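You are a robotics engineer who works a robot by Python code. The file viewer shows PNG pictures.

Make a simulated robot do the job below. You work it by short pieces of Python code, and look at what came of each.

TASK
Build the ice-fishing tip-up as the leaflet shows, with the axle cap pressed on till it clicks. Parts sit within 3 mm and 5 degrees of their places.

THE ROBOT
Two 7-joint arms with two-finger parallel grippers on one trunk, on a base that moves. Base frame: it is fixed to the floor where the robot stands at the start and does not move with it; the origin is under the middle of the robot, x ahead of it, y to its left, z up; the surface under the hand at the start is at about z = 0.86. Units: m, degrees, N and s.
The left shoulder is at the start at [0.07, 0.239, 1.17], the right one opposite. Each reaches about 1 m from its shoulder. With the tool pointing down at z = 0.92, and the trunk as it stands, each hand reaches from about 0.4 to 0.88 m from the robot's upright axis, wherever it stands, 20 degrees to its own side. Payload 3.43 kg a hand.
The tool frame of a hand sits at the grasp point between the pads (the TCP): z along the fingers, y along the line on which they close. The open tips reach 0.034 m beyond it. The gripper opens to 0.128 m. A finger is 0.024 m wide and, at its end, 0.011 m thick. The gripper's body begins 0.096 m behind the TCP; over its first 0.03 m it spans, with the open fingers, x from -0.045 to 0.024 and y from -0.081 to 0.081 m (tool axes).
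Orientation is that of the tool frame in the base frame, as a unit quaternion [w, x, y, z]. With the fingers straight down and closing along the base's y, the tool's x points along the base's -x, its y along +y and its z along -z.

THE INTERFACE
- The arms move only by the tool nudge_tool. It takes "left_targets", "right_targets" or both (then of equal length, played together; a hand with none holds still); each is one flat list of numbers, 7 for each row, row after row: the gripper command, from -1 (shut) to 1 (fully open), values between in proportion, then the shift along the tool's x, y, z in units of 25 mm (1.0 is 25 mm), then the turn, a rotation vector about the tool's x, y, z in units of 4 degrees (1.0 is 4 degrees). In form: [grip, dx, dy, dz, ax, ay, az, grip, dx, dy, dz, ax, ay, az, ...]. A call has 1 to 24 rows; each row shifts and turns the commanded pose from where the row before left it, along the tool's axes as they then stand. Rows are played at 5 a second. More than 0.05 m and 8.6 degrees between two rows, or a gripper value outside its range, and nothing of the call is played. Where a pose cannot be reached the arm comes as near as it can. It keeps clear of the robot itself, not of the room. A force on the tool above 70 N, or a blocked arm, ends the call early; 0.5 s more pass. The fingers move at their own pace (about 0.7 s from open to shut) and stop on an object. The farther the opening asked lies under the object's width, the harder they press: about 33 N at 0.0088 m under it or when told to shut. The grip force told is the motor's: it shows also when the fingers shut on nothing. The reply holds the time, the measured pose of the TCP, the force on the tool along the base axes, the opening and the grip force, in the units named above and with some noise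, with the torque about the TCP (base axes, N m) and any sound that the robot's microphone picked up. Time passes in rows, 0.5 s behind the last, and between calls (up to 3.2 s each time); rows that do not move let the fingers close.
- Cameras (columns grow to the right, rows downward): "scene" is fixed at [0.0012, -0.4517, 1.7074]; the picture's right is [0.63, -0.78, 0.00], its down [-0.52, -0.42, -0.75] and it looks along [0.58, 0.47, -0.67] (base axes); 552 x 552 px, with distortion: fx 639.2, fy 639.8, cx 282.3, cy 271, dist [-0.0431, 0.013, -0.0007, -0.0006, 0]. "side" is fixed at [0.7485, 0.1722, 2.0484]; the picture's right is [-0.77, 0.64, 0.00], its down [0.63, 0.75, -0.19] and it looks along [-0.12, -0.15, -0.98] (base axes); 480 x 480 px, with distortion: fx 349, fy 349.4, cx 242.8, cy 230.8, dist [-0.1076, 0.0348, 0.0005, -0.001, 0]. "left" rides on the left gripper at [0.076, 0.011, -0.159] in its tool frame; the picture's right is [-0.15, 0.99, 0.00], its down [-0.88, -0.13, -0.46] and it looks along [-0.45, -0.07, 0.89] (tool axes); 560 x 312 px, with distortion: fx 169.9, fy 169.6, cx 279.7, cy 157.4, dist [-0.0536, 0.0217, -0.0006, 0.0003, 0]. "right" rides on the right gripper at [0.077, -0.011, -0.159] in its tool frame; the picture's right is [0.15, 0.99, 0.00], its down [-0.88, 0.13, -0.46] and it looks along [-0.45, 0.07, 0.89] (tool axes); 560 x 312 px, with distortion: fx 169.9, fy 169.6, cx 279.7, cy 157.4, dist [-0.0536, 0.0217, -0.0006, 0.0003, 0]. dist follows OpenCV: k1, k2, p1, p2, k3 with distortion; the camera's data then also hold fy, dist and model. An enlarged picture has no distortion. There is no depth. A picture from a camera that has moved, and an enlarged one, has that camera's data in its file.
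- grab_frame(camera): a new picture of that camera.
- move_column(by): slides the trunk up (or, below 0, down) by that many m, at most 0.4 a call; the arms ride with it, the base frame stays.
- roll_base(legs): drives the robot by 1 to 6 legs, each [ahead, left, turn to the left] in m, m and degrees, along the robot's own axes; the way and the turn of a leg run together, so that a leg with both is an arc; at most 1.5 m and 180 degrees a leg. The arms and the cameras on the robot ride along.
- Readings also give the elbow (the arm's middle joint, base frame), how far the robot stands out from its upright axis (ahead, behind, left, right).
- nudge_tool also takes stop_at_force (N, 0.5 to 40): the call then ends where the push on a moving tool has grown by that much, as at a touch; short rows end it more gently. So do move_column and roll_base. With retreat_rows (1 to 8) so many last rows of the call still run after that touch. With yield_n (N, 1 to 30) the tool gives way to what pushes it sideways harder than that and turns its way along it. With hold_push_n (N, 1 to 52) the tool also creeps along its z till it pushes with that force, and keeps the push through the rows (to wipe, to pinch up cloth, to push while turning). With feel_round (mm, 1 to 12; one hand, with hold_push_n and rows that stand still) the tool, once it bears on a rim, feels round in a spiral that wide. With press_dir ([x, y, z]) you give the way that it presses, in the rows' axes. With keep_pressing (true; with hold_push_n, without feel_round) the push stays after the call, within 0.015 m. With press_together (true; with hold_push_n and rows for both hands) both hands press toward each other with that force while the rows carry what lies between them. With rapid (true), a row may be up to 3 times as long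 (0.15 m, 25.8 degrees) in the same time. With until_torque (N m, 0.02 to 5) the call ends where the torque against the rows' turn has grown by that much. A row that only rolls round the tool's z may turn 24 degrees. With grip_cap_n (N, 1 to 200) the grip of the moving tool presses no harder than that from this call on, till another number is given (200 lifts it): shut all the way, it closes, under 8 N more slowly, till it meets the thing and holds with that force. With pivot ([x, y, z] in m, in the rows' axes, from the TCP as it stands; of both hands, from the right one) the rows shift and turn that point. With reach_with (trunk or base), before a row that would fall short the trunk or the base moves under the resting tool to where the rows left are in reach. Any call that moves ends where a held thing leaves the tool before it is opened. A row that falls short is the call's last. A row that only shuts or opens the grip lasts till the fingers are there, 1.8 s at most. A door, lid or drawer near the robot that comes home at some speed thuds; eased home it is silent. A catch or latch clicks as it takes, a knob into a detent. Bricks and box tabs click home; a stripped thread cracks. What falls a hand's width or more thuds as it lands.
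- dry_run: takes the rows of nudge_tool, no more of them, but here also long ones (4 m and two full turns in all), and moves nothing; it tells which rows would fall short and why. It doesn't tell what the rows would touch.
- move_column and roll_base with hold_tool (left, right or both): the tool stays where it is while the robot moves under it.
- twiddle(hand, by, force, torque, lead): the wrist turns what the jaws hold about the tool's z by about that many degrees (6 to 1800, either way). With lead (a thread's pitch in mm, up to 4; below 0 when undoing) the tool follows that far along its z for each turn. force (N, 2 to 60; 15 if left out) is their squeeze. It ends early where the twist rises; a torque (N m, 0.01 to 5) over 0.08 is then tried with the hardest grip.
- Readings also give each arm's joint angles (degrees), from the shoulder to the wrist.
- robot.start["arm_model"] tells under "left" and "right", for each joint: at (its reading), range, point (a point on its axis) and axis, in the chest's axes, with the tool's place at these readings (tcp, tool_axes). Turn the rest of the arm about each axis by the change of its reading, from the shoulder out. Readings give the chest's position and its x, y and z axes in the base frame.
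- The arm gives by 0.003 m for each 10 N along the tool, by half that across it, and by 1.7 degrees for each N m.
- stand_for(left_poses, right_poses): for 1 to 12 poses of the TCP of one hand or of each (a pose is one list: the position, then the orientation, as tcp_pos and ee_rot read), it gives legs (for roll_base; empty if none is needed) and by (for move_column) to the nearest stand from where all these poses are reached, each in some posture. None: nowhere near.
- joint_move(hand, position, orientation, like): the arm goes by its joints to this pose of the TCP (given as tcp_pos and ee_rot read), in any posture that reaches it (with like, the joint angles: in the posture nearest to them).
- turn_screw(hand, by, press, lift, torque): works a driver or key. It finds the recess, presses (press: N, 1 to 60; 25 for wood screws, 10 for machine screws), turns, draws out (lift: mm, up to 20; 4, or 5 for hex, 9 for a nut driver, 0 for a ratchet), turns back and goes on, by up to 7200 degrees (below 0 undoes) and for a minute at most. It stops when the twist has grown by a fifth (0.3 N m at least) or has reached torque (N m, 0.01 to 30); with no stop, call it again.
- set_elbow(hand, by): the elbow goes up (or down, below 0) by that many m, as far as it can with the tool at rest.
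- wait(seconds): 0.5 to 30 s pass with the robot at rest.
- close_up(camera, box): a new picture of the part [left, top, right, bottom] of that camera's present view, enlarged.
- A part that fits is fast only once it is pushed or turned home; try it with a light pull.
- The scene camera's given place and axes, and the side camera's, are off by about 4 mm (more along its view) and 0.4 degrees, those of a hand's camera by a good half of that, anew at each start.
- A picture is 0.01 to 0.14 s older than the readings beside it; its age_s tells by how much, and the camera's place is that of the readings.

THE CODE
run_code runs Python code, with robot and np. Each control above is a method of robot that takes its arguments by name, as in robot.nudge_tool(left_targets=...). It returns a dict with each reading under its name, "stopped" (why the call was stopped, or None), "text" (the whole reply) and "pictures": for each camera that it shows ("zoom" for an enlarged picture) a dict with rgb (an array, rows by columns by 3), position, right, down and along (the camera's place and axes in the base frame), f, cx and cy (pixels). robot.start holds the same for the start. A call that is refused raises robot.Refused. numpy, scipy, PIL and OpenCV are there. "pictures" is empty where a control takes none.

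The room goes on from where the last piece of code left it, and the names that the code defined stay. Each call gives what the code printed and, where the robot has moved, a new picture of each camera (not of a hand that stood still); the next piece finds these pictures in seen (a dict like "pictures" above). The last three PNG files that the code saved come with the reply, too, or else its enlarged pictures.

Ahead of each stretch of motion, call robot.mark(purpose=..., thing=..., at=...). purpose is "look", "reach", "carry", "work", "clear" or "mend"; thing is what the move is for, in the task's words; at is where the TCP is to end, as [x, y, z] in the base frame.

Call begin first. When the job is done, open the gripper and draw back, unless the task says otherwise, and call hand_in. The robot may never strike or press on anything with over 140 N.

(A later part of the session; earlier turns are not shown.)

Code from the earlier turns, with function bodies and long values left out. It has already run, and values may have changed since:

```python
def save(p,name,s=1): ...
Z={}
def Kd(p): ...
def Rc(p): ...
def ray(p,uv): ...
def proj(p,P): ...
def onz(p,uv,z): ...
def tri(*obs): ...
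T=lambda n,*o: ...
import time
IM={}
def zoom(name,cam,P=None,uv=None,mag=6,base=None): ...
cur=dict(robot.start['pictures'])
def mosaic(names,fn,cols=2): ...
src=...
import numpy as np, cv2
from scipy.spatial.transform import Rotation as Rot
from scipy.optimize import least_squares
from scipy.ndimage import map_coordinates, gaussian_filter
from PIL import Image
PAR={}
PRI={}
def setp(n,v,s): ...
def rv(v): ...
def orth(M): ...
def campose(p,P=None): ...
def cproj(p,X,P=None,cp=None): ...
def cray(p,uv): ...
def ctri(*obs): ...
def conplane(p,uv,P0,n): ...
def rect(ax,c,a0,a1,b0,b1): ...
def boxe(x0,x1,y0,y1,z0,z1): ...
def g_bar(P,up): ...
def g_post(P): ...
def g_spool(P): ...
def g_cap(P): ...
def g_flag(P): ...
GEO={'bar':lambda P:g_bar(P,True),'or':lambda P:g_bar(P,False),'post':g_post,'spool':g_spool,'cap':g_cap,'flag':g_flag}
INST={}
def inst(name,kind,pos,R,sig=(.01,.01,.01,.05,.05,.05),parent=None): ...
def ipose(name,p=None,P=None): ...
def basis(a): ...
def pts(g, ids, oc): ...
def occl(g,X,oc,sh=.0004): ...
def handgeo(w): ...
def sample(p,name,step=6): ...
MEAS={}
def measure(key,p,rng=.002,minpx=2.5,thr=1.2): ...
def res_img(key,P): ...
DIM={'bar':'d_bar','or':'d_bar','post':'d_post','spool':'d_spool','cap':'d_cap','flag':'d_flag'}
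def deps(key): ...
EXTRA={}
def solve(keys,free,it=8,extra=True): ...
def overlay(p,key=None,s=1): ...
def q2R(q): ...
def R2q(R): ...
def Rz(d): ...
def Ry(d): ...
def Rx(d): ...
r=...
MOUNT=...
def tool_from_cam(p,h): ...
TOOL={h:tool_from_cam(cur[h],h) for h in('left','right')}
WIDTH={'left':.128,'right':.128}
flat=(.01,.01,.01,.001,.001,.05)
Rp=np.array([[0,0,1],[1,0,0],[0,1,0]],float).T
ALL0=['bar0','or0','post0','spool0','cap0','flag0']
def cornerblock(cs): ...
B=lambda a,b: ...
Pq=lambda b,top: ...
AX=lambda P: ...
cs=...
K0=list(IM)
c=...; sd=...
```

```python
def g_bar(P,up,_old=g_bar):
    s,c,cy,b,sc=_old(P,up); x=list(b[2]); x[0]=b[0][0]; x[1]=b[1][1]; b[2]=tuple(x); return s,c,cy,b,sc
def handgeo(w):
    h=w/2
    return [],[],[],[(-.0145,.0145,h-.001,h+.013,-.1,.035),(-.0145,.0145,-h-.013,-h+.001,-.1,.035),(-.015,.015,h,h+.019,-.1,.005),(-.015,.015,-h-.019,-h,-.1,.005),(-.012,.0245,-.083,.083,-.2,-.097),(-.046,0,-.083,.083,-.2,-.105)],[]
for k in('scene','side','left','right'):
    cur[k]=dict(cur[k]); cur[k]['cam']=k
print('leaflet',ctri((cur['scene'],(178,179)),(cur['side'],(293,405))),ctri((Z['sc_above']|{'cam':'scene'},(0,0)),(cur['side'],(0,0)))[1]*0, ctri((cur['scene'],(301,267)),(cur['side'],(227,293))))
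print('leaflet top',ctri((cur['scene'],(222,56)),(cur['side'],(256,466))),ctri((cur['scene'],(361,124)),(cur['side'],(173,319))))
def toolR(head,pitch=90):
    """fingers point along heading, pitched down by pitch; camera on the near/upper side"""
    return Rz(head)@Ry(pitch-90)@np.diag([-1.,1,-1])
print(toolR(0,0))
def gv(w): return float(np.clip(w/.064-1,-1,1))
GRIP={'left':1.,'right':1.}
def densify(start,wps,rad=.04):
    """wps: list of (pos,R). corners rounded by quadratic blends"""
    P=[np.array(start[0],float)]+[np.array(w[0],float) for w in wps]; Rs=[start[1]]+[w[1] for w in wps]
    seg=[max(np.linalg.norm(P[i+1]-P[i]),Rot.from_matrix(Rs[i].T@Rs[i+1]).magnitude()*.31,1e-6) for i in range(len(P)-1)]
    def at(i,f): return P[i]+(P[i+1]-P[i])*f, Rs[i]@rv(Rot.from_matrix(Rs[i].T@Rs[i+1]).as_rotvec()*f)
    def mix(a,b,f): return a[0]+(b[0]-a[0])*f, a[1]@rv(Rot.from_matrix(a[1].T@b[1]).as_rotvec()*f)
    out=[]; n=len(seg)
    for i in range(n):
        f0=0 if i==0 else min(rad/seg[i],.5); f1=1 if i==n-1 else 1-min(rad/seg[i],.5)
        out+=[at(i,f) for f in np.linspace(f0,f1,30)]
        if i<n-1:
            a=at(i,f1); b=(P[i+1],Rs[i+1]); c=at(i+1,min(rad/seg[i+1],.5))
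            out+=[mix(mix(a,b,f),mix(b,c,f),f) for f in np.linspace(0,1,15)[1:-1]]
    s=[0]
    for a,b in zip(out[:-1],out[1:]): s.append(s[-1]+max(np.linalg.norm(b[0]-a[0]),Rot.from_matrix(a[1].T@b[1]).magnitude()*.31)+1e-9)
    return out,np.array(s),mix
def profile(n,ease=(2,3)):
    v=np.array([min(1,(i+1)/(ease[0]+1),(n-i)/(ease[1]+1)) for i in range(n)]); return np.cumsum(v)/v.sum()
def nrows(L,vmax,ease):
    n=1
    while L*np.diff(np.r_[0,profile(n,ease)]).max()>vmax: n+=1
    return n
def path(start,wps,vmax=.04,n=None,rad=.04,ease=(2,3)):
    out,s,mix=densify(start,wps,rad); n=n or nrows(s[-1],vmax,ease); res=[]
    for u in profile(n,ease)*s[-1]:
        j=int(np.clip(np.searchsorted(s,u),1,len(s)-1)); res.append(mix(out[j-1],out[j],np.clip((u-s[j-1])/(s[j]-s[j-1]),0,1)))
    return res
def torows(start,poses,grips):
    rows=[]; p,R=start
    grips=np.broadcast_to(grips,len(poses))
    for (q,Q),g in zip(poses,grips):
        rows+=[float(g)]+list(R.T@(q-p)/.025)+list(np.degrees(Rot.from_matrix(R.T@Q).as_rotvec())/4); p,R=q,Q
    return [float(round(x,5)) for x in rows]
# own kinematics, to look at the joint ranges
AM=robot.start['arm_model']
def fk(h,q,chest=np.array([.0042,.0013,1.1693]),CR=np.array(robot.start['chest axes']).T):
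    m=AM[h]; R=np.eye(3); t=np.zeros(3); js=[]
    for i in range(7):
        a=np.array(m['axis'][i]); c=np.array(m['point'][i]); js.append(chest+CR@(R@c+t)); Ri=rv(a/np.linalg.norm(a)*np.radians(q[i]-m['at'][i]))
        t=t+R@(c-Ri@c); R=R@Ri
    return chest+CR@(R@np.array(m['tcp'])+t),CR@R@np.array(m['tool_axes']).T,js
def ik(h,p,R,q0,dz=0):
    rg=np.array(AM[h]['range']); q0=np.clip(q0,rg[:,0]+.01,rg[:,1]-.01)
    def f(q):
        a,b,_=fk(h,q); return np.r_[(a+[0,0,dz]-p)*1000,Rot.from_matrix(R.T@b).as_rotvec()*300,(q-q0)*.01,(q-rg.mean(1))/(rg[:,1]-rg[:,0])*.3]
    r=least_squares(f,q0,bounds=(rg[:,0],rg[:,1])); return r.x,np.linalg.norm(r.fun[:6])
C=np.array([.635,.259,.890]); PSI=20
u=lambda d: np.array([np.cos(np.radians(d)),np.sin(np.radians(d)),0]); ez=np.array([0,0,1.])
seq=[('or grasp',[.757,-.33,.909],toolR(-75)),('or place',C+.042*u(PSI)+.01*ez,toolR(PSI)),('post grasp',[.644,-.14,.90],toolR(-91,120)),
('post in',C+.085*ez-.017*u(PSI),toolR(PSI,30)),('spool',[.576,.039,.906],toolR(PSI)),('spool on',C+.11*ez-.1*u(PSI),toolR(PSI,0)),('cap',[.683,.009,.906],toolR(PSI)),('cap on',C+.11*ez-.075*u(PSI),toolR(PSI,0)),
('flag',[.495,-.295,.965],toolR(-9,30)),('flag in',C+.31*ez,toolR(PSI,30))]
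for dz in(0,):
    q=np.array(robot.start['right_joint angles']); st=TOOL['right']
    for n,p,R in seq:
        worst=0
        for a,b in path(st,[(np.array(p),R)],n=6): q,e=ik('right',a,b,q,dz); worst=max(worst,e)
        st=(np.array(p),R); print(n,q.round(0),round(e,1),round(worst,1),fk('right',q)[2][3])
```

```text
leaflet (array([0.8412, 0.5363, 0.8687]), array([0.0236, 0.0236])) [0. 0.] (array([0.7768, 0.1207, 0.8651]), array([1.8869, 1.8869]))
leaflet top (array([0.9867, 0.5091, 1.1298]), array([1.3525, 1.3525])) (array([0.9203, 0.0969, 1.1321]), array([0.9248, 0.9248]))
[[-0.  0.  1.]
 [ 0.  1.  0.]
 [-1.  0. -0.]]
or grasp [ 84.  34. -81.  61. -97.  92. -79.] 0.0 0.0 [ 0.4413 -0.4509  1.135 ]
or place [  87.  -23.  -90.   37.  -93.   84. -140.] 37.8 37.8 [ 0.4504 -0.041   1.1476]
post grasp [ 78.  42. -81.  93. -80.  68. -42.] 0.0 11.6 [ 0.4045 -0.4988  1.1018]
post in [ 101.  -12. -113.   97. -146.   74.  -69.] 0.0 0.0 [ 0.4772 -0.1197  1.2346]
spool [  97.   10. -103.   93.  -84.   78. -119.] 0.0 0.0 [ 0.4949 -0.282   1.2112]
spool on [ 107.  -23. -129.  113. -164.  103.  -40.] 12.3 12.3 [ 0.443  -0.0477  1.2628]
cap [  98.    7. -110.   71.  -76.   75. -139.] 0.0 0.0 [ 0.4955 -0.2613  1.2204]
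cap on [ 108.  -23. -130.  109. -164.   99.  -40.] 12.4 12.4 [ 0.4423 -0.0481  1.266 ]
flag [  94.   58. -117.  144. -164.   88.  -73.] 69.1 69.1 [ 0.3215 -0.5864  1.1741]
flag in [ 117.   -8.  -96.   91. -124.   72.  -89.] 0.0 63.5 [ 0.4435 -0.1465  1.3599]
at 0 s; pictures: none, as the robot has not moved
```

```python
def ik2(h,p,R,q0,base):
    bx,by,bh,dz=base; B=Rz(-bh)
    rg=np.array(AM[h]['range']); q0=np.clip(q0,rg[:,0]+.01,rg[:,1]-.01)
    p=B@(np.array(p)-[bx,by,dz]); R=B@R
    def f(q):
        a,b,_=fk(h,q); mg=np.minimum(q-rg[:,0],rg[:,1]-q)
        return np.r_[(a-p)*1000,Rot.from_matrix(R.T@b).as_rotvec()*300,(q-q0)*.005,np.maximum(0,25-mg)*.03]
    r=least_squares(f,q0,bounds=(rg[:,0],rg[:,1]),max_nfev=40); q=r.x
    return q,np.linalg.norm(r.fun[:6]),np.minimum(q-rg[:,0],rg[:,1]-q).min()
def seqs(PSI):
    sr=[('or grasp',[.757,-.33,.909],toolR(-75)),('or place',C+.042*u(PSI)+.01*ez,toolR(PSI)),('post grasp',[.644,-.14,.90],toolR(-91,60)),
    ('post pre',C+.14*ez-.017*u(PSI),toolR(PSI,30)),('spool',[.576,.039,.906],toolR(PSI)),('spool on',C+.11*ez-.11*u(PSI),toolR(PSI,0)),('cap',[.683,.009,.906],toolR(PSI)),('cap on',C+.11*ez-.075*u(PSI),toolR(PSI,0)),
    ('flag',[.495,-.295,.975],toolR(-9,50)),('flag in',C+.32*ez,toolR(PSI,50))]
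    sl=[('bar',[.682,.29,.9],toolR(-94)),('bar2',C+[0,.04,.01],toolR(PSI-90)),('hold',C+.12*ez,toolR(PSI)),('above',C+.26*ez,toolR(PSI))]
    return {'right':sr,'left':sl}
for base in[(0,.15,0,0),(-.05,.2,0,0),(-.05,.2,0,.08),(-.03,.05,15,0.05),(-.05,.1,15,.08),(-.08,.25,0,.08)]:
    print(base)
    for h,seq in seqs(20).items():
        q=np.array(robot.start[h+'_joint angles']); st=(TOOL[h][0]+[base[0],base[1],base[3]],TOOL[h][1]); o=[]
        for n,p,R in seq:
            for a,b in path(st,[(np.array(p),R)],n=3): q,e,mg=ik2(h,a,b,q,base)
            st=(np.array(p),R); o.append(f'{n}:{mg:.0f}'+(f'(!{e:.0f})' if e>1 else ''))
        print('  ',h,' '.join(o))
```

```text
(0, 0.15, 0, 0)
   right or grasp:32 or place:17 post grasp:24 post pre:18 spool:28 spool on:0(!8) cap:26 cap on:0(!13) flag:3 flag in:33
   left bar:35 bar2:36 hold:32 above:25
(-0.05, 0.2, 0, 0)
   right or grasp:8(!20) or place:19 post grasp:24 post pre:15 spool:29 spool on:0(!43) cap:16 cap on:0(!46) flag:16 flag in:37
   left bar:33 bar2:34 hold:30 above:24
(-0.05, 0.2, 0, 0.08)
   right or grasp:8(!25) or place:17 post grasp:24 post pre:5 spool:28 spool on:0(!67) cap:15 cap on:0(!91) flag:18 flag in:27
   left bar:37 bar2:38 hold:31 above:25
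(-0.03, 0.05, 15, 0.05)
   right or grasp:38 or place:22 post grasp:24 post pre:17 spool:28 spool on:0(!1) cap:30 cap on:0(!7) flag:0(!30) flag in:37
   left bar:31 bar2:37 hold:31 above:25
(-0.05, 0.1, 15, 0.08)
   right or grasp:40 or place:27 post grasp:24 post pre:10 spool:27 spool on:0(!34) cap:27 cap on:0(!38) flag:2 flag in:27
   left bar:22 bar2:31 hold:28 above:24
(-0.08, 0.25, 0, 0.08)
   right or grasp:8(!62) or place:16 post grasp:25 post pre:4 spool:26 spool on:0(!68) cap:4 cap on:0(!68) flag:24 flag in:26
   left bar:27 bar2:34 hold:31 above:25
at 0 s; pictures: none, as the robot has not moved
```

```python
def evalseq(h,seq,base,verbose=False):
    q=np.array(robot.start[h+'_joint angles']); st=(TOOL[h][0]+[base[0],base[1],base[3]],TOOL[h][1]); o=[]
    for n,p,R in seq:
        for a,b in path(st,[(np.array(p),R)],n=2): q,e,mg=ik2(h,a,b,q,base)
        st=(np.array(p),R); o.append(f'{n}:{mg:.0f}'+(f'(!{e:.0f})' if e>1 else ''))
        if verbose: print('     ',n,q.round(0),Rz(base[2])@fk(h,q)[2][3]+[base[0],base[1],base[3]])
    return ' '.join(o)
t0=time.time()
for PS in(20,40):
  for base in[(0,0,15,0),(-.05,0,15,0),(-.05,0,15,-.06),(-.05,.08,5,-.06),(-.1,0,20,-.05),(0,.05,10,-.05)]:
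    print(PS,base,evalseq('right',seqs(PS)['right'],base))
print(time.time()-t0)
print(evalseq('right',seqs(20)['right'],(-.05,0,15,-.06),True))
```

```text
20 (0, 0, 15, 0) or grasp:34 or place:16 post grasp:22 post pre:24 spool:33 spool on:2 cap:27 cap on:5 flag:0(!73) flag in:29
20 (-0.05, 0, 15, 0) or grasp:31 or place:3(!1) post grasp:0(!130) post pre:25 spool:31 spool on:2 cap:28 cap on:0 flag:0(!32) flag in:29
20 (-0.05, 0, 15, -0.06) or grasp:30 or place:3 post grasp:0(!134) post pre:25 spool:31 spool on:6 cap:29 cap on:3 flag:0(!28) flag in:28
20 (-0.05, 0.08, 5, -0.06) or grasp:25 or place:4 post grasp:22 post pre:26 spool:34 spool on:0 cap:22 cap on:0 flag:3 flag in:27
20 (-0.1, 0, 20, -0.05) or grasp:28 or place:8(!15) post grasp:0(!112) post pre:25 spool:32 spool on:2 cap:26 cap on:0 flag:0(!2) flag in:33
20 (0, 0.05, 10, -0.05) or grasp:28 or place:17 post grasp:21 post pre:25 spool:32 spool on:4 cap:31 cap on:4 flag:0(!44) flag in:29
40 (0, 0, 15, 0) or grasp:34 or place:15 post grasp:22 post pre:14 spool:31 spool on:0(!55) cap:21 cap on:0(!58) flag:0(!73) flag in:36
40 (-0.05, 0, 15, 0) or grasp:31 or place:0(!4) post grasp:22 post pre:15 spool:34 spool on:0(!59) cap:15 cap on:0(!59) flag:0(!32) flag in:35
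40 (-0.05, 0, 15, -0.06) or grasp:30 or place:0(!3) post grasp:20 post pre:23 spool:30 spool on:0(!55) cap:15 cap on:0(!55) flag:0(!28) flag in:31
40 (-0.05, 0.08, 5, -0.06) or grasp:25 or place:0(!2) post grasp:22 post pre:22 spool:23 spool on:0(!24) cap:6 cap on:0(!26) flag:3 flag in:30
40 (-0.1, 0, 20, -0.05) or grasp:28 or place:0(!17) post grasp:20 post pre:22 spool:26 spool on:0(!43) cap:9 cap on:0(!44) flag:0(!2) flag in:29
40 (0, 0.05, 10, -0.05) or grasp:28 or place:15 post grasp:21 post pre:19 spool:33 spool on:0(!50) cap:19 cap on:0(!51) flag:0(!44) flag in:36
53.24335741996765
      or grasp [ 104.   51. -112.   63.  -77.   85.  -81.] [ 0.4382 -0.4401  1.1695]
      or place [  93.  -20.  -96.   11.  -83.   91. -155.] [0.4129 0.0573 1.1247]
      post grasp [  89.   -2. -123.    2.  -85.  113.  -71.] [ 0.4798 -0.0606  1.0816]
      post pre [ 121.    3. -122.  104. -131.   65.  -65.] [ 0.441  -0.1095  1.3166]
      spool [ 111.   26. -116.   97.  -73.   72. -121.] [ 0.4848 -0.2726  1.2366]
      spool on [ 117.  -10. -135.  122. -158.  104.  -32.] [ 0.4234 -0.0174  1.2766]
      cap [ 108.   25. -118.   76.  -69.   75. -140.] [ 0.4919 -0.2594  1.2181]
      cap on [ 115.   -8. -135.  117. -161.   99.  -36.] [ 0.4369 -0.0338  1.266 ]
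      flag [ 134.   81. -124.  144. -116.   87.  -94.] [ 0.2636 -0.5971  1.1594]
      flag in [ 124.    5.  -99.   74.  -92.   77. -114.] [ 0.4258 -0.1214  1.3461]
or grasp:30 or place:3 post grasp:0(!134) post pre:25 spool:31 spool on:6 cap:29 cap on:3 flag:0(!28) flag in:28
at 0 s; pictures: none, as the robot has not moved
```

```python
def dry(h,seq,base=(0,0,0,0),start=None):
    bx,by,bh,dz=base; B=Rz(-bh)
    poses=[(B@(np.array(p)-[bx,by,dz]),B@R) for n,p,R in seq]
    return robot.dry_run(**{h+'_targets':torows(start or TOOL[h],poses,0.)})
r=dry('right',seqs(20)['right'][:4]); print(r)
for PS in(20,0):
  for base in[(0,0,15,0),(-.05,.08,5,0),(0,.15,0,0),(-.08,.2,0,0)]:
    print(PS,base,dry('right',seqs(PS)['right'][4:8],base)['text'])
```

```text
{'stopped': None, 'text': 'right hand would fall short: row 2, 3 (row 2: joint 2 at its end (1 is at the shoulder); short by 0.065 m and 10.0 degrees; another posture of the arm reaches the last pose; with reach_with the robot looks for a place from which the rows are in reach)', 'right hand would fall short': 'row 2, 3 (row 2: joint 2 at its end (1 is at the shoulder); short by 0.065 m and 10.0 degrees; another posture of the arm reaches the last pose; with reach_with the robot looks for a place from which the rows are in reach)', 'pictures': {}}
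20 (0, 0, 15, 0) every row is in reach
20 (-0.05, 0.08, 5, 0) every row is in reach
20 (0, 0.15, 0, 0) right hand would fall short: row 2, 3, 4 (row 2: joint 3, 5 at its end (1 is at the shoulder); short by 0.029 m and 14.0 degrees; another posture of the arm reaches the last pose; with reach_with the robot looks for a place from which the rows are in reach)
20 (-0.08, 0.2, 0, 0) right hand would fall short: row 2, 3, 4 (row 2: joint 5 at its end (1 is at the shoulder); short by 0.066 m and 29.0 degrees; another posture of the arm reaches the last pose; with reach_with the robot looks for a place from which the rows are in reach)
0 (0, 0, 15, 0) right hand would fall short: row 2 (row 2: joint 2, 6 at its end (1 is at the shoulder); short by 0.014 m and 5.0 degrees; another posture of the arm reaches the last pose; with reach_with the robot looks for a place from which the rows are in reach)
0 (-0.05, 0.08, 5, 0) every row is in reach
0 (0, 0.15, 0, 0) right hand would fall short: row 2 (row 2: joint 2, 6 at its end (1 is at the shoulder); short by 0.014 m and 5.0 degrees; another posture of the arm reaches the last pose; with reach_with the robot looks for a place from which the rows are in reach)
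0 (-0.08, 0.2, 0, 0) every row is in reach
at 0 s; pictures: scene, side
```

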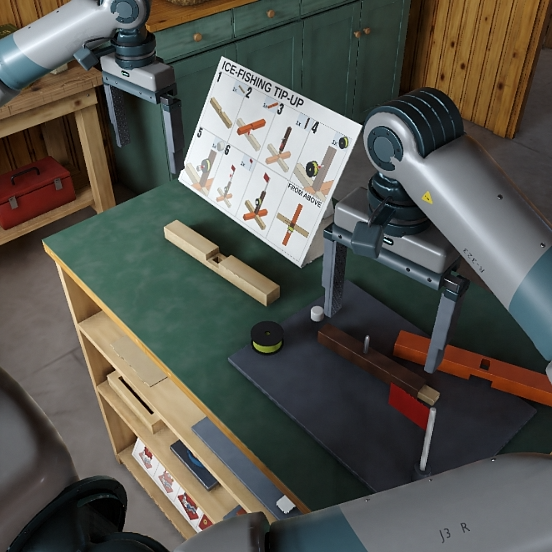

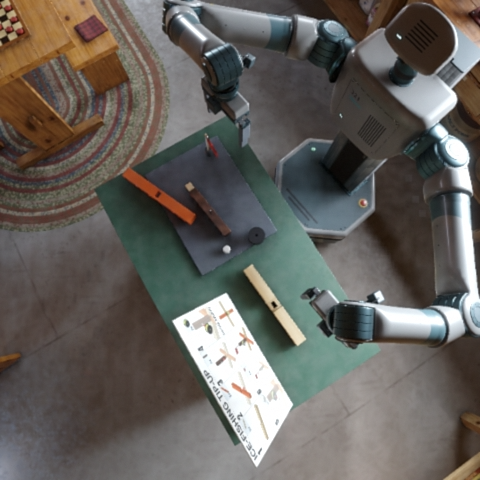

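```python
def hor(PS,m=0):
    s=[('spool',[.576,.039,.906],toolR(PS)),('spool on',C+.11*ez-.11*u(PS),toolR(PS,0)),('spool on',C+.11*ez-.04*u(PS),toolR(PS,0))]
    if m: s+=[('m',C+.11*ez-.13*u(PS),toolR(PS+m,-m)),('m',C+.11*ez-.13*u(PS),toolR(PS-m,-m)),('m',C+.11*ez-.04*u(PS),toolR(PS+m,-m))]
    return s+[('cap',[.683,.009,.906],toolR(PS))]
def ok(r): return 'every row' in r['text']
t0=time.time()
for PS in(20,10):
  for base in[(0,0,15,0),(0,0,20,0),(0,0,25,0),(-.05,0,22,0),(-.05,.08,10,0),(-.05,.08,15,0),(0,.08,15,0),(-.05,.15,10,0),(0,.15,10,0),(-.08,.12,15,0)]:
    s=seqs(PS)['right']
    print(PS,base,'first',ok(dry('right',s[:4],base)),[ok(dry('right',hor(PS,m),base)) for m in(0,4,8)],'flag',ok(dry('right',s[8:],base)))
print('left')
for PS in(-30,-4,20):
  for base in[(0,0,0,0),(0,0,15,0),(-.05,0,15,0),(-.05,.08,10,0)]:
    print(PS,base,[ok(dry('left',hor(PS,m),base)) for m in(0,4,8)],ok(dry('right',seqs(PS)['right'][:4],base)))
print(time.time()-t0)
```

```text
20 (0, 0, 15, 0) first True [True, False, False] flag False
20 (0, 0, 20, 0) first True [True, False, False] flag False
20 (0, 0, 25, 0) first True [True, False, False] flag False
20 (-0.05, 0, 22, 0) first True [True, False, False] flag False
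20 (-0.05, 0.08, 10, 0) first True [False, False, False] flag False
20 (-0.05, 0.08, 15, 0) first True [False, False, False] flag False
20 (0, 0.08, 15, 0) first True [False, False, False] flag False
20 (-0.05, 0.15, 10, 0) first True [False, False, False] flag True
20 (0, 0.15, 10, 0) first True [False, False, False] flag False
20 (-0.08, 0.12, 15, 0) first True [False, False, False] flag True
10 (0, 0, 15, 0) first True [True, False, False] flag False
10 (0, 0, 20, 0) first True [True, False, False] flag False
10 (0, 0, 25, 0) first True [True, False, False] flag False
10 (-0.05, 0, 22, 0) first True [True, True, False] flag False
10 (-0.05, 0.08, 10, 0) first True [True, False, False] flag False
10 (-0.05, 0.08, 15, 0) first True [True, False, False] flag False
10 (0, 0.08, 15, 0) first True [True, False, False] flag False
10 (-0.05, 0.15, 10, 0) first True [True, False, False] flag True
10 (0, 0.15, 10, 0) first True [False, False, False] flag False
10 (-0.08, 0.12, 15, 0) first True [True, False, False] flag True
left
-30 (0, 0, 0, 0) [True, True, True] False
-30 (0, 0, 15, 0) [True, True, True] True
-30 (-0.05, 0, 15, 0) [True, True, True] False
-30 (-0.05, 0.08, 10, 0) [False, False, False] True
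-4 (0, 0, 0, 0) [False, False, False] False
-4 (0, 0, 15, 0) [True, True, True] True
-4 (-0.05, 0, 15, 0) [True, True, True] True
-4 (-0.05, 0.08, 10, 0) [False, False, False] True
20 (0, 0, 0, 0) [False, False, False] False
20 (0, 0, 15, 0) [False, False, False] True
20 (-0.05, 0, 15, 0) [True, False, False] True
20 (-0.05, 0.08, 10, 0) [False, False, False] True
87.47576332092285
at 0 s; pictures: scene, side
```

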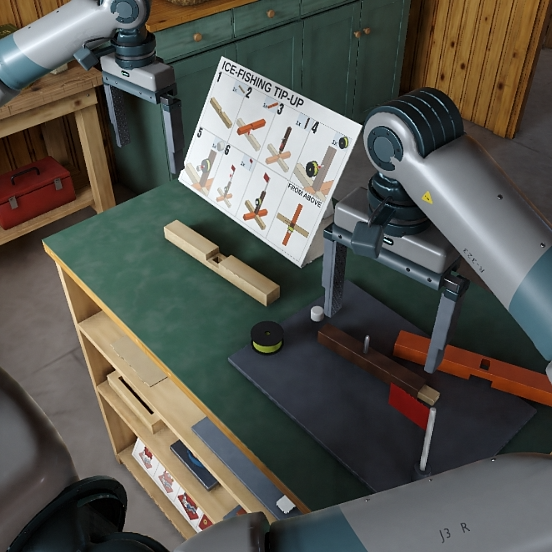

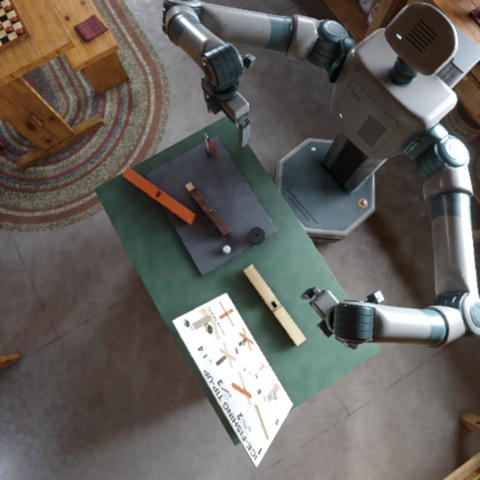

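```python
PSI=-30
def seqs2(PSI):
    sr=[('or grasp',[.757,-.33,.909],toolR(-75)),('or place',C+.042*u(PSI)+.01*ez,toolR(PSI)),('post grasp',[.644,-.14,.90],toolR(-91,55)),
    ('post pre',C+.14*ez-.017*u(PSI),toolR(PSI,35)),('post in',C+.085*ez-.017*u(PSI),toolR(PSI,35)),('above',C+.26*ez,toolR(PSI)),('hold',C+.12*ez,toolR(PSI)),
    ('flag',[.507,-.31,.99],toolR(81,50)),('flag in',C+.34*ez,toolR(PSI+90,50))]
    sl=[('bar',[.682,.29,.9],toolR(86)),('bar2',C+[0.02,.035,.01],toolR(PSI+90)),('spool',[.576,.039,.906],toolR(-45)),('spool on',C+.11*ez-.13*u(PSI),toolR(PSI,0)),('cap',[.683,.009,.906],toolR(-45)),('cap on',C+.11*ez-.075*u(PSI),toolR(PSI,0))]
    return {'right':sr,'left':sl}
for base in[(0,0,12,0),(0,0,16,0),(0,0,20,0),(0,.05,10,0),(0,.05,14,0),(0,.08,8,0)]:
    print(base)
    for h in('right','left'):
        s=seqs2(PSI)[h]
        print('   ',h,evalseq(h,s,base),ok(dry(h,s[:5],base)))
print(evalseq('right',seqs2(PSI)['right'],(0,0,16,0),True))
print(evalseq('left',seqs2(PSI)['left'],(0,0,16,0),True))
```

```text
(0, 0, 12, 0)
    right or grasp:32 or place:18 post grasp:20 post pre:1 post in:0 above:12 hold:17 flag:0(!144) flag in:20 True
    left bar:31 bar2:32 spool:28 spool on:15 cap:15 cap on:19 True
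(0, 0, 16, 0)
    right or grasp:30 or place:25 post grasp:20 post pre:4 post in:4 above:19 hold:23 flag:7 flag in:0(!94) True
    left bar:31 bar2:31 spool:23 spool on:17 cap:9 cap on:22 True
(0, 0, 20, 0)
    right or grasp:34 or place:31 post grasp:19 post pre:8 post in:8 above:23 hold:27 flag:7 flag in:0(!62) True
    left bar:31 bar2:31 spool:18 spool on:20 cap:2 cap on:25 True
(0, 0.05, 10, 0)
    right or grasp:34 or place:23 post grasp:20 post pre:6 post in:3 above:18 hold:21 flag:0(!173) flag in:20 True
    left bar:32 bar2:32 spool:25 spool on:10 cap:12 cap on:15 True
(0, 0.05, 14, 0)
    right or grasp:32 or place:29 post grasp:20 post pre:8 post in:7 above:23 hold:26 flag:7 flag in:0(!68) True
    left bar:31 bar2:32 spool:20 spool on:12 cap:5 cap on:18 True
(0, 0.08, 8, 0)
    right or grasp:33 or place:24 post grasp:21 post pre:7 post in:5 above:20 hold:23 flag:0(!189) flag in:19 True
    left bar:34 bar2:34 spool:23 spool on:7 cap:11 cap on:12 True
      or grasp [ 92.  61. -98.  78. -88.  85. -71.] [ 0.4598 -0.4884  1.1754]
      or place [ 90.   2. -95.  58. -88.  85. -78.] [ 0.5393 -0.0722  1.1631]
      post grasp [ 105.   29. -126.   97.  -86.   95.  -11.] [ 0.5473 -0.2865  1.2517]
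      post pre [ 110.  -19. -119.   73. -101.  100.  -49.] [0.4504 0.0511 1.2934]
      post in [ 105.  -19. -121.   72. -104.   99.  -46.] [0.4567 0.0585 1.2551]
      above [ 116.   -4. -106.   51.  -59.   93.  -82.] [ 0.4849 -0.0418  1.3487]
      hold [ 103.   -0. -101.   62.  -73.   86.  -74.] [ 0.5253 -0.0606  1.2588]
      flag [ -16.  140.  -39.  123. -150.  -39. -141.] [ 0.3196 -0.4579  1.4667]
      flag in [ -66.  147.   89.  105.  -89.   53. -146.] [ 0.5205 -0.3131  1.3226]
or grasp:30 or place:25 post grasp:20 post pre:4 post in:4 above:19 hold:23 flag:7 flag in:0(!94)
      bar [ 91.  15. -97.  65.  94. -84. 119.] [0.3834 0.445  1.1706]
      bar2 [ 91.  19. -97.  73.  93. -84.  97.] [0.3691 0.4709 1.1722]
      spool [ 90.   0. -94.  84.  90. -86.  23.] [0.4209 0.3384 1.1674]
      spool on [ 27.  57. -40. 127.  26. -13.  34.] [0.0347 0.6207 0.9548]
      cap [ 85. -14. -85.  49.  83. -91.   2.] [0.4285 0.2317 1.1379]
      cap on [ 30.  47. -40. 122.  36. -18.  21.] [0.0871 0.5876 0.9181]
bar:31 bar2:31 spool:23 spool on:17 cap:9 cap on:22
at 0 s; pictures: scene, side
```

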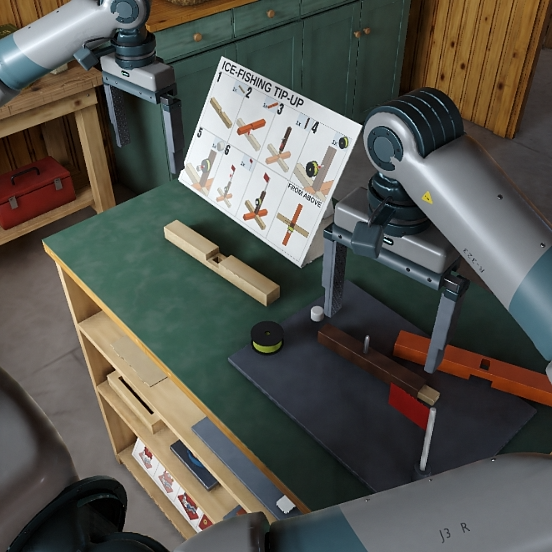

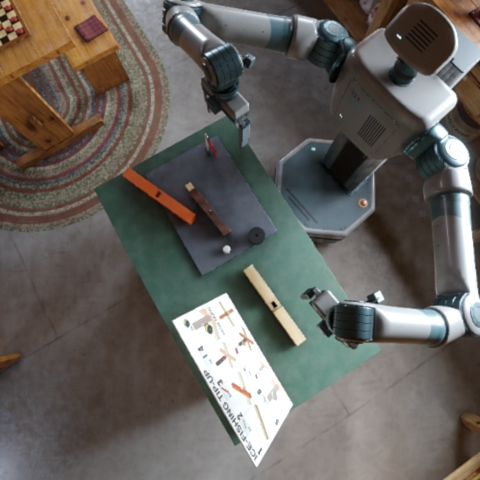

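```python
LOG=[]
def upd(r,show=True):
    global LAST
    LAST=r
    for c in('left','right','scene','side'):
        p=dict(robot.grab_frame(camera=c)['pictures'][c]); p['cam']=c; cur[c]=p
    for h in('left','right'):
        TOOL[h]=tool_from_cam(cur[h],h)
        if h+'_width' in r: WIDTH[h]=r[h+'_width']
        if h+'_tcp_pos' in r: LOG.append((h,np.array(r[h+'_tcp_pos']),q2R(r[h+'_ee_rot']),cur[h]['position'],Rc(cur[h]).T))
    if show: print(r['text'])
robot.mark(purpose='reach',thing='lower bar',at=[.682,.29,.96])
r=robot.roll_base(legs=[[0,0,16]]); upd(r); print(TOOL)
```

```text
t: 1.5
left_tcp_pos: [0.4964, 0.4929, 1.1443]
left_ee_rot: [-0.001, -0.139, 0.99, 0.0]
left_ft_force: [-0.2, 0.7, -1.3]
left_torque: [0.01, -0.04, -0.01]
left_width: 0.1281
left_grip_force: 0.1
left_joint angles: [100.1, 47.6, -71.8, 91.1, 98.0, -115.3, 46.4]
left_elbow: [0.2136, 0.6205, 1.2324]
right_tcp_pos: [0.5161, -0.0851, 1.1828]
right_ee_rot: [0.0, -0.138, 0.99, -0.001]
right_ft_force: [-0.3, 1.1, 0.5]
right_torque: [0.0, -0.02, -0.01]
right_width: 0.1278
right_grip_force: 0.1
right_joint angles: [104.2, 43.4, -65.5, 115.4, -63.9, 115.2, -99.7]
right_elbow: [0.5151, -0.384, 1.262]
trunk travel left (down, up): [-0.65, 0.29]
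robot x, y, heading: [0.0006, 0.0017, 16.0]
stands out: [0.67, 0.299, 0.617, 0.593]
chest position: [0.0043, 0.0017, 1.1693]
chest axes: [[0.9616, 0.2745, -0.0042], [-0.2745, 0.9616, 0.0005], [0.0041, 0.0007, 1.0]]
{'left': (array([0.4966, 0.4923, 1.1442]), array([[-0.9616, -0.2743, -0.0021],
       [-0.2743,  0.9616,  0.0008],
       [ 0.0018,  0.0013, -1.    ]])), 'right': (array([ 0.5159, -0.0862,  1.1838]), array([[-0.9623, -0.2722, -0.0026],
       [-0.2721,  0.9623, -0.0035],
       [ 0.0035, -0.0027, -1.    ]]))}
at 1 s; pictures: scene, right, left, side
```

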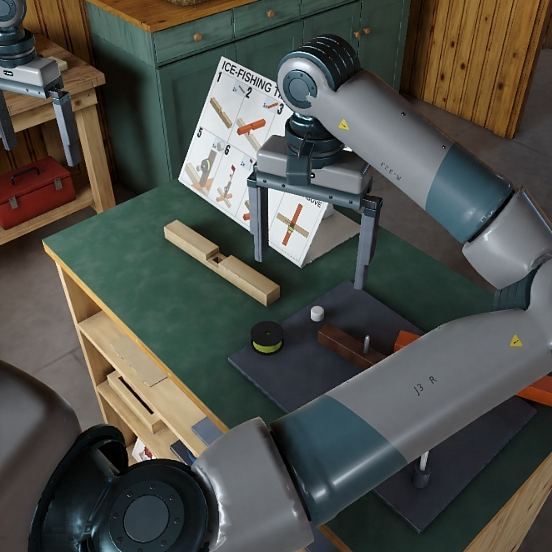

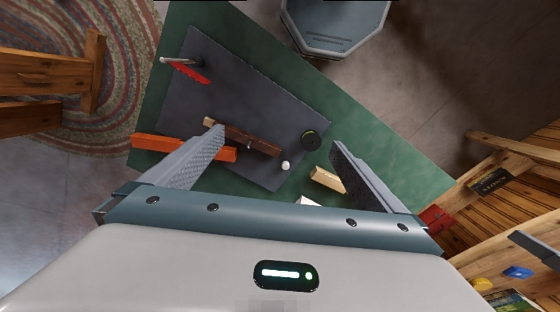

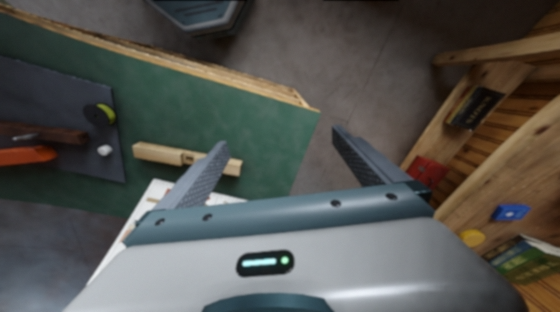

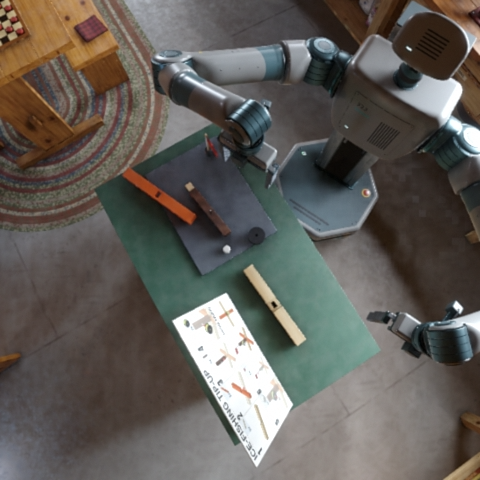

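```python
def shot(name,cam,P,mag,objs,occ=(),uv=None,sig=None):
    p=zoom(name,cam,P=P,uv=uv,mag=mag) if mag>1 else dict(cur[cam])
    IM[name]=p; p['tool']=dict(TOOL); p['width']=dict(WIDTH); p['objs']=list(objs); p['occ']=list(occ)
    if cam in('left','right'):
        k='shot_%s_%.1f'%(cam,LAST['t'])
        if k not in PAR: setp(k,np.zeros(6),[.0002]*3+[.0005]*3)
        p['shot']=k
    return p
shot('s1_l_a','left',[.66,.15,.88],4,ALL0); shot('s1_r_a','right',[.62,0.,.88],5,ALL0); shot('s1_r_b','right',[.6,-.27,.92],3.5,ALL0)
shot('s1_sc_holder','scene',[.51,-.3,.88],6,[])
CMD={h:TOOL[h] for h in TOOL}
def go(left=None,right=None,gl=None,gr=None,vmax=.04,rad=.04,ease=(2,3),n=None,tail=0,test=False,show=True,**kw):
    W={'left':left,'right':right}; G={'left':gl,'right':gr}; hs=[h for h in W if W[h] is not None]
    n=n or max(len(path(CMD[h],W[h],vmax,rad=rad,ease=ease)) for h in hs); args={}; ends={}
    for h in hs:
        ps=path(CMD[h],W[h],n=n,rad=rad,ease=ease); ps+=[ps[-1]]*tail
        g=G[h] if G[h] is not None else GRIP[h]
        if callable(g): g=[g(i,len(ps)) for i in range(len(ps))]
        args[h+'_targets']=torows(CMD[h],ps,g); ends[h]=(ps[-1],np.atleast_1d(g)[-1])
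    d=robot.dry_run(**args)
    if test or not ok(d): print('rows',n+tail,d['text']); return None
    r=robot.nudge_tool(**args,**kw); upd(r,False)
    for h in hs:
        GRIP[h]=float(ends[h][1])
        CMD[h]=ends[h][0] if not r['stopped'] and not any(k in kw for k in('hold_push_n','yield_n')) else TOOL[h]
        if show:
            e=TOOL[h][0]-ends[h][0][0]; a=np.degrees(Rot.from_matrix(TOOL[h][1]@ends[h][0][1].T).as_rotvec())
            print(h,'tcp',TOOL[h][0],'err mm',(e*1000).round(2),'deg',a.round(2),'F',r[h+'_ft_force'],'T',r[h+'_torque'],'w',r[h+'_width'],r[h+'_grip_force'],'q',r[h+'_joint angles'])
    known=('left_','right_','t:','trunk','robot x','stands','chest')
    print('t',r['t'],'rows',n+tail,'stopped',r['stopped'],'|',' | '.join(l for l in r['text'].split('\n') if not l.startswith(known)))
    return r
def head(R,ax=0): return np.degrees(np.arctan2(R[1,ax],R[0,ax]))
tb,Rb=ipose('bar0'); to,Ro=ipose('or0'); print(tb,head(Rb),to,head(Ro))
gL=tb+.04*Rb[:,0]+.010*ez; RL=toolR(head(Rb)-180)
gR=to-.042*Ro[:,0]+.010*ez; RR=toolR(head(Ro)-180)
robot.mark(purpose='reach',thing='lower bar and orange cross bar',at=list(gL+.05*ez))
r=go(left=[(gL+.09*ez,RL),(gL+.05*ez,RL)],right=[(gR+.11*ez,RR),(gR+.05*ez,RR)],gl=gv(.07),gr=gv(.07))
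```

```text
[0.6799 0.2515 0.8902] 85.79525285169403 [ 0.7464 -0.2888  0.899 ] 104.76422135194632
left tcp [0.6825 0.2914 0.9531] err mm [-0.38 -0.07  2.92] deg [-0.15  0.1   0.37] F [0.2, 0.7, 0.7] T [0.0, -0.03, 0.02] w 0.0703 0.0 q [91.7, 17.0, -89.2, 67.0, 91.0, -91.6, -59.6]
right tcp [ 0.7564 -0.3283  0.959 ] err mm [-0.7   1.18 -0.03] deg [ 0.21 -0.09 -0.11] F [0.4, -0.4, -0.5] T [-0.01, 0.0, 0.02] w 0.0701 0.0 q [96.7, 61.3, -95.7, 80.5, -86.8, 90.3, -69.8]
t 6.5 rows 19 stopped None | left joints allow a turn about the tool's z of: [110.0, -230.0] | right joints allow a turn about the tool's z of: [240.0, -100.0]
at 7 s; pictures: scene, right, left, side, 217_zoom.png, 218_zoom.png, 219_zoom.png
```

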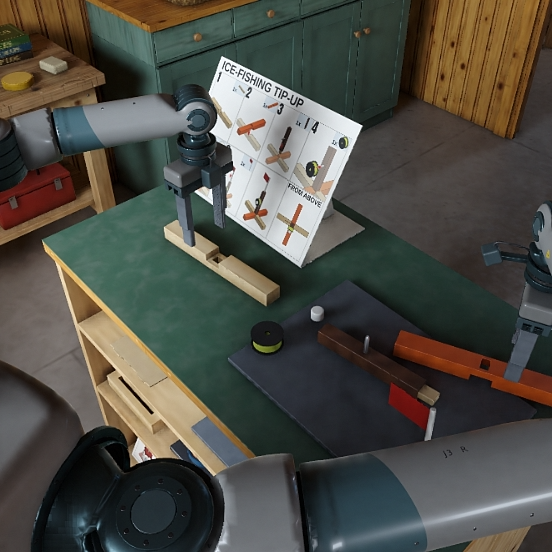

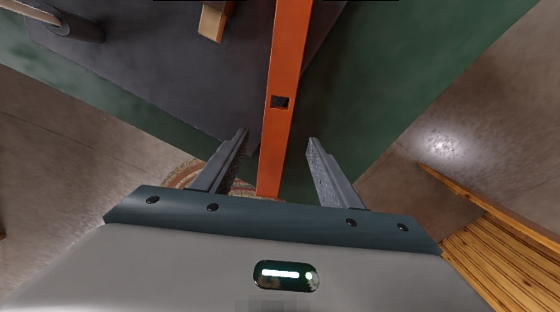

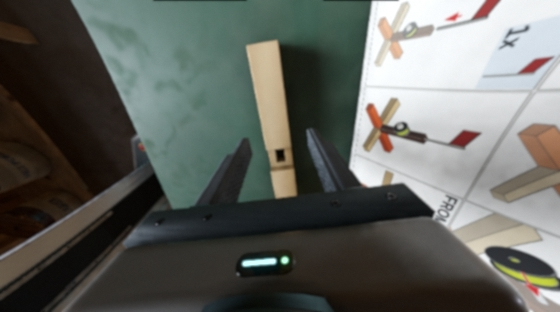

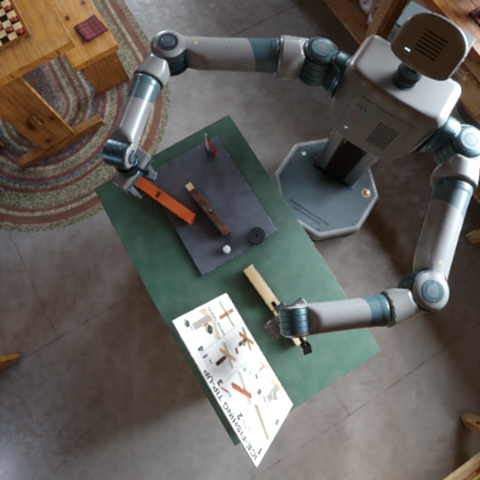

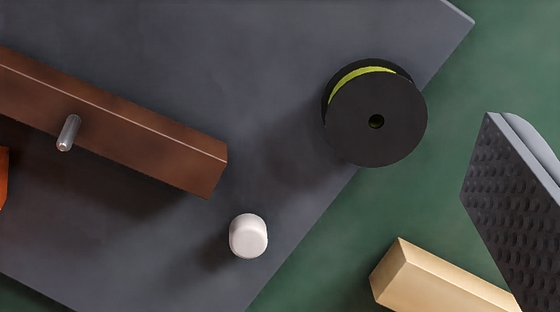

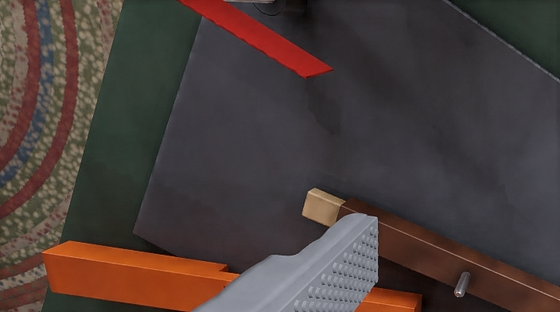

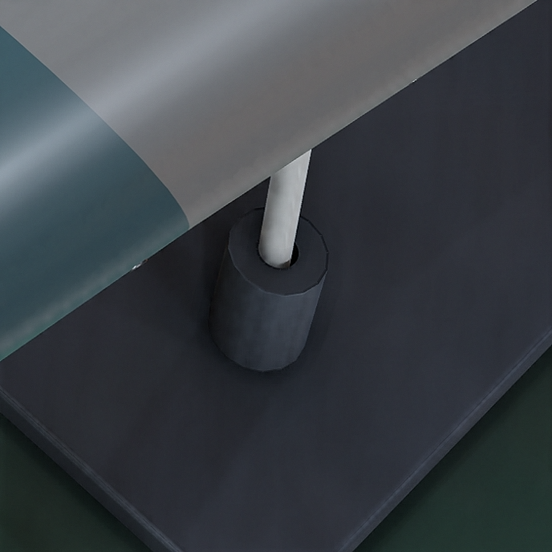

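```python
shot('s2_l_a','left',tb+.05*Rb[:,0],1.7,['bar0']); shot('s2_l_b','left',tb+.01*Rb[:,0],4,['bar0'])
shot('s2_r_a','right',to+.0*Ro[:,0],1.3,['or0','post0']); shot('s2_r_b','right',to-.01*Ro[:,0],4,['or0']); shot('s2_r_c','right',[.645,-.23,.88],4,['or0','post0'])
shot('s2_sc_lf','scene',TOOL['left'][0],6,[]); shot('s2_sc_rf','scene',TOOL['right'][0],6,[])
K1=[k for k in IM if k[:2] in('s1','s2') and IM[k]['objs']]
for k in K0:
    if IM[k]['cam'] in('left','right'):
        n='shot_%s_0'%IM[k]['cam']; setp(n,np.zeros(6),[.0002]*3+[.0005]*3); IM[k]['shot']=n
EXTRA.clear()
mosaic([overlay(IM[k]) for k in K1],'a.png')
for rng in(.004,.003,.002,.0012):
    for k in K0+K1: measure(k,IM[k],rng if k in K1 else .0012)
    c,sd=solve(K0+K1,list(PAR),it=5); print(c)
for k in PAR: print(k,PAR[k]*1000,'+-',(sd[k]*1000).round(1))
mosaic([overlay(IM[k]) for k in K1],'b.png')
mosaic(['s2_sc_lf','s2_sc_rf'],'c.png')
for h,t,R,pc,Rcam in LOG: print(h,R.T@(pc-t)*1000,np.degrees(Rot.from_matrix((R.T@Rcam)@MOUNT[h][1].T).as_rotvec()))
```

```text
1186.0133290155532
1043.403564158874
1000.5052718923894
954.3383837122377
cam_scene [-0.4034  7.6747 -7.611  10.0871  4.714  -7.819 ] +- [0.8 1.6 1.1 1.2 0.7 0.8]
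cam_side [-2.4691  5.0229 -7.7638  8.2591  3.9403 -1.9553] +- [1.7 2.2 1.7 1.8 1.5 0.5]
cam_left [ 3.0417 -2.7713 -4.4933 -8.4081 -2.5774 -1.5799] +- [0.4 0.9 1.5 1.4 0.8 0.6]
cam_right [-0.47   -1.6636  1.8712 -7.8948  1.2539 -3.7271] +- [0.4 0.8 1.4 1.1 0.7 0.6]
d_bar [300.8028  35.5369  29.6993  36.7273  14.8402  22.2163  14.595 ] +- [0.2 0.  0.1 0.1 0.1 0.2 0.2]
d_post [200.5712  26.8025  28.0834  20.1251  14.2482 110.3755  39.9847   4.0007   4.4428  28.0035] +- [0.1 0.1 0.1 0.1 0.2 0.1 3.  0.1 0.2 0.1]
d_spool [29.1841 25.4471  3.      4.323  26.    ] +- [0.1 0.2 0.  0.1 0. ]
d_cap [12.2963 17.7861  2.9998] +- [0.1 0.3 0. ]
d_flag [  4.0294 135.      70.8503   2.4327  48.8721] +- [0.  0.  0.1 2.3 2.3]
o_bar0 [676.9432 252.0216 891.5167   1.2583   1.8159  -0.5288] +- [0.3 0.2 1.6 0.7 0.9 0.6]
o_or0 [ 744.8715 -289.3429  900.5909   -1.5056    0.1277   -1.5543] +- [0.3 0.3 1.6 0.7 0.9 0.7]
o_post0 [ 642.6315 -229.1139  883.459     0.0711    0.2269   -1.4062] +- [0.2 0.2 1.6 0.7 0.9 0.7]
o_spool0 [573.6104  38.4734 894.7754   0.1039  -0.2212   0.    ] +- [0.2 0.2 1.6 1.  1.  0. ]
o_cap0 [680.5786   8.8171 888.388    0.0097  -0.0102   0.    ] +- [0.2 0.2 1.6 1.  1.  0. ]
o_flag0 [ 508.5694 -298.4158 1030.9731   -5.2093    5.3301  -46.8218] +- [0.3 0.3 2.8 1.5 2.2 1.9]
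shot_left_1.5 [-0.2539 -0.1756 -0.002  -0.6692  0.6656 -0.5694] +- [0.2 0.2 0.2 0.4 0.4 0.4]
shot_right_1.5 [-0.1179  0.3143 -0.009   0.5821  0.1987  0.4557] +- [0.2 0.2 0.2 0.4 0.4 0.4]
shot_left_6.5 [ 0.1256  0.0403 -0.2597  0.2411 -0.1433  0.0258] +- [0.2 0.2 0.2 0.5 0.5 0.5]
shot_right_6.5 [-0.1361  0.0593  0.0674  0.0795  0.174  -0.1774] +- [0.2 0.2 0.2 0.5 0.5 0.5]
shot_left_0 [ 0.3114  0.0117  0.2663  0.2433 -1.233   0.5568] +- [0.2 0.2 0.2 0.4 0.4 0.4]
shot_right_0 [ 0.1078 -0.226  -0.0753 -0.453  -0.3132 -0.1969] +- [0.2 0.2 0.2 0.4 0.4 0.4]
left [  76.0075    9.9723 -158.847 ] [-0.0583 -0.011   0.064 ]
right [  77.171   -11.9701 -160.4553] [0.039  0.1826 0.0788]
left [  75.5431   11.452  -160.3401] [-0.0728 -0.1542  0.0292]
right [  74.923   -11.1005 -160.5216] [-0.0324 -0.0555  0.1352]
at 7 s; pictures: a.png, b.png, c.png
```

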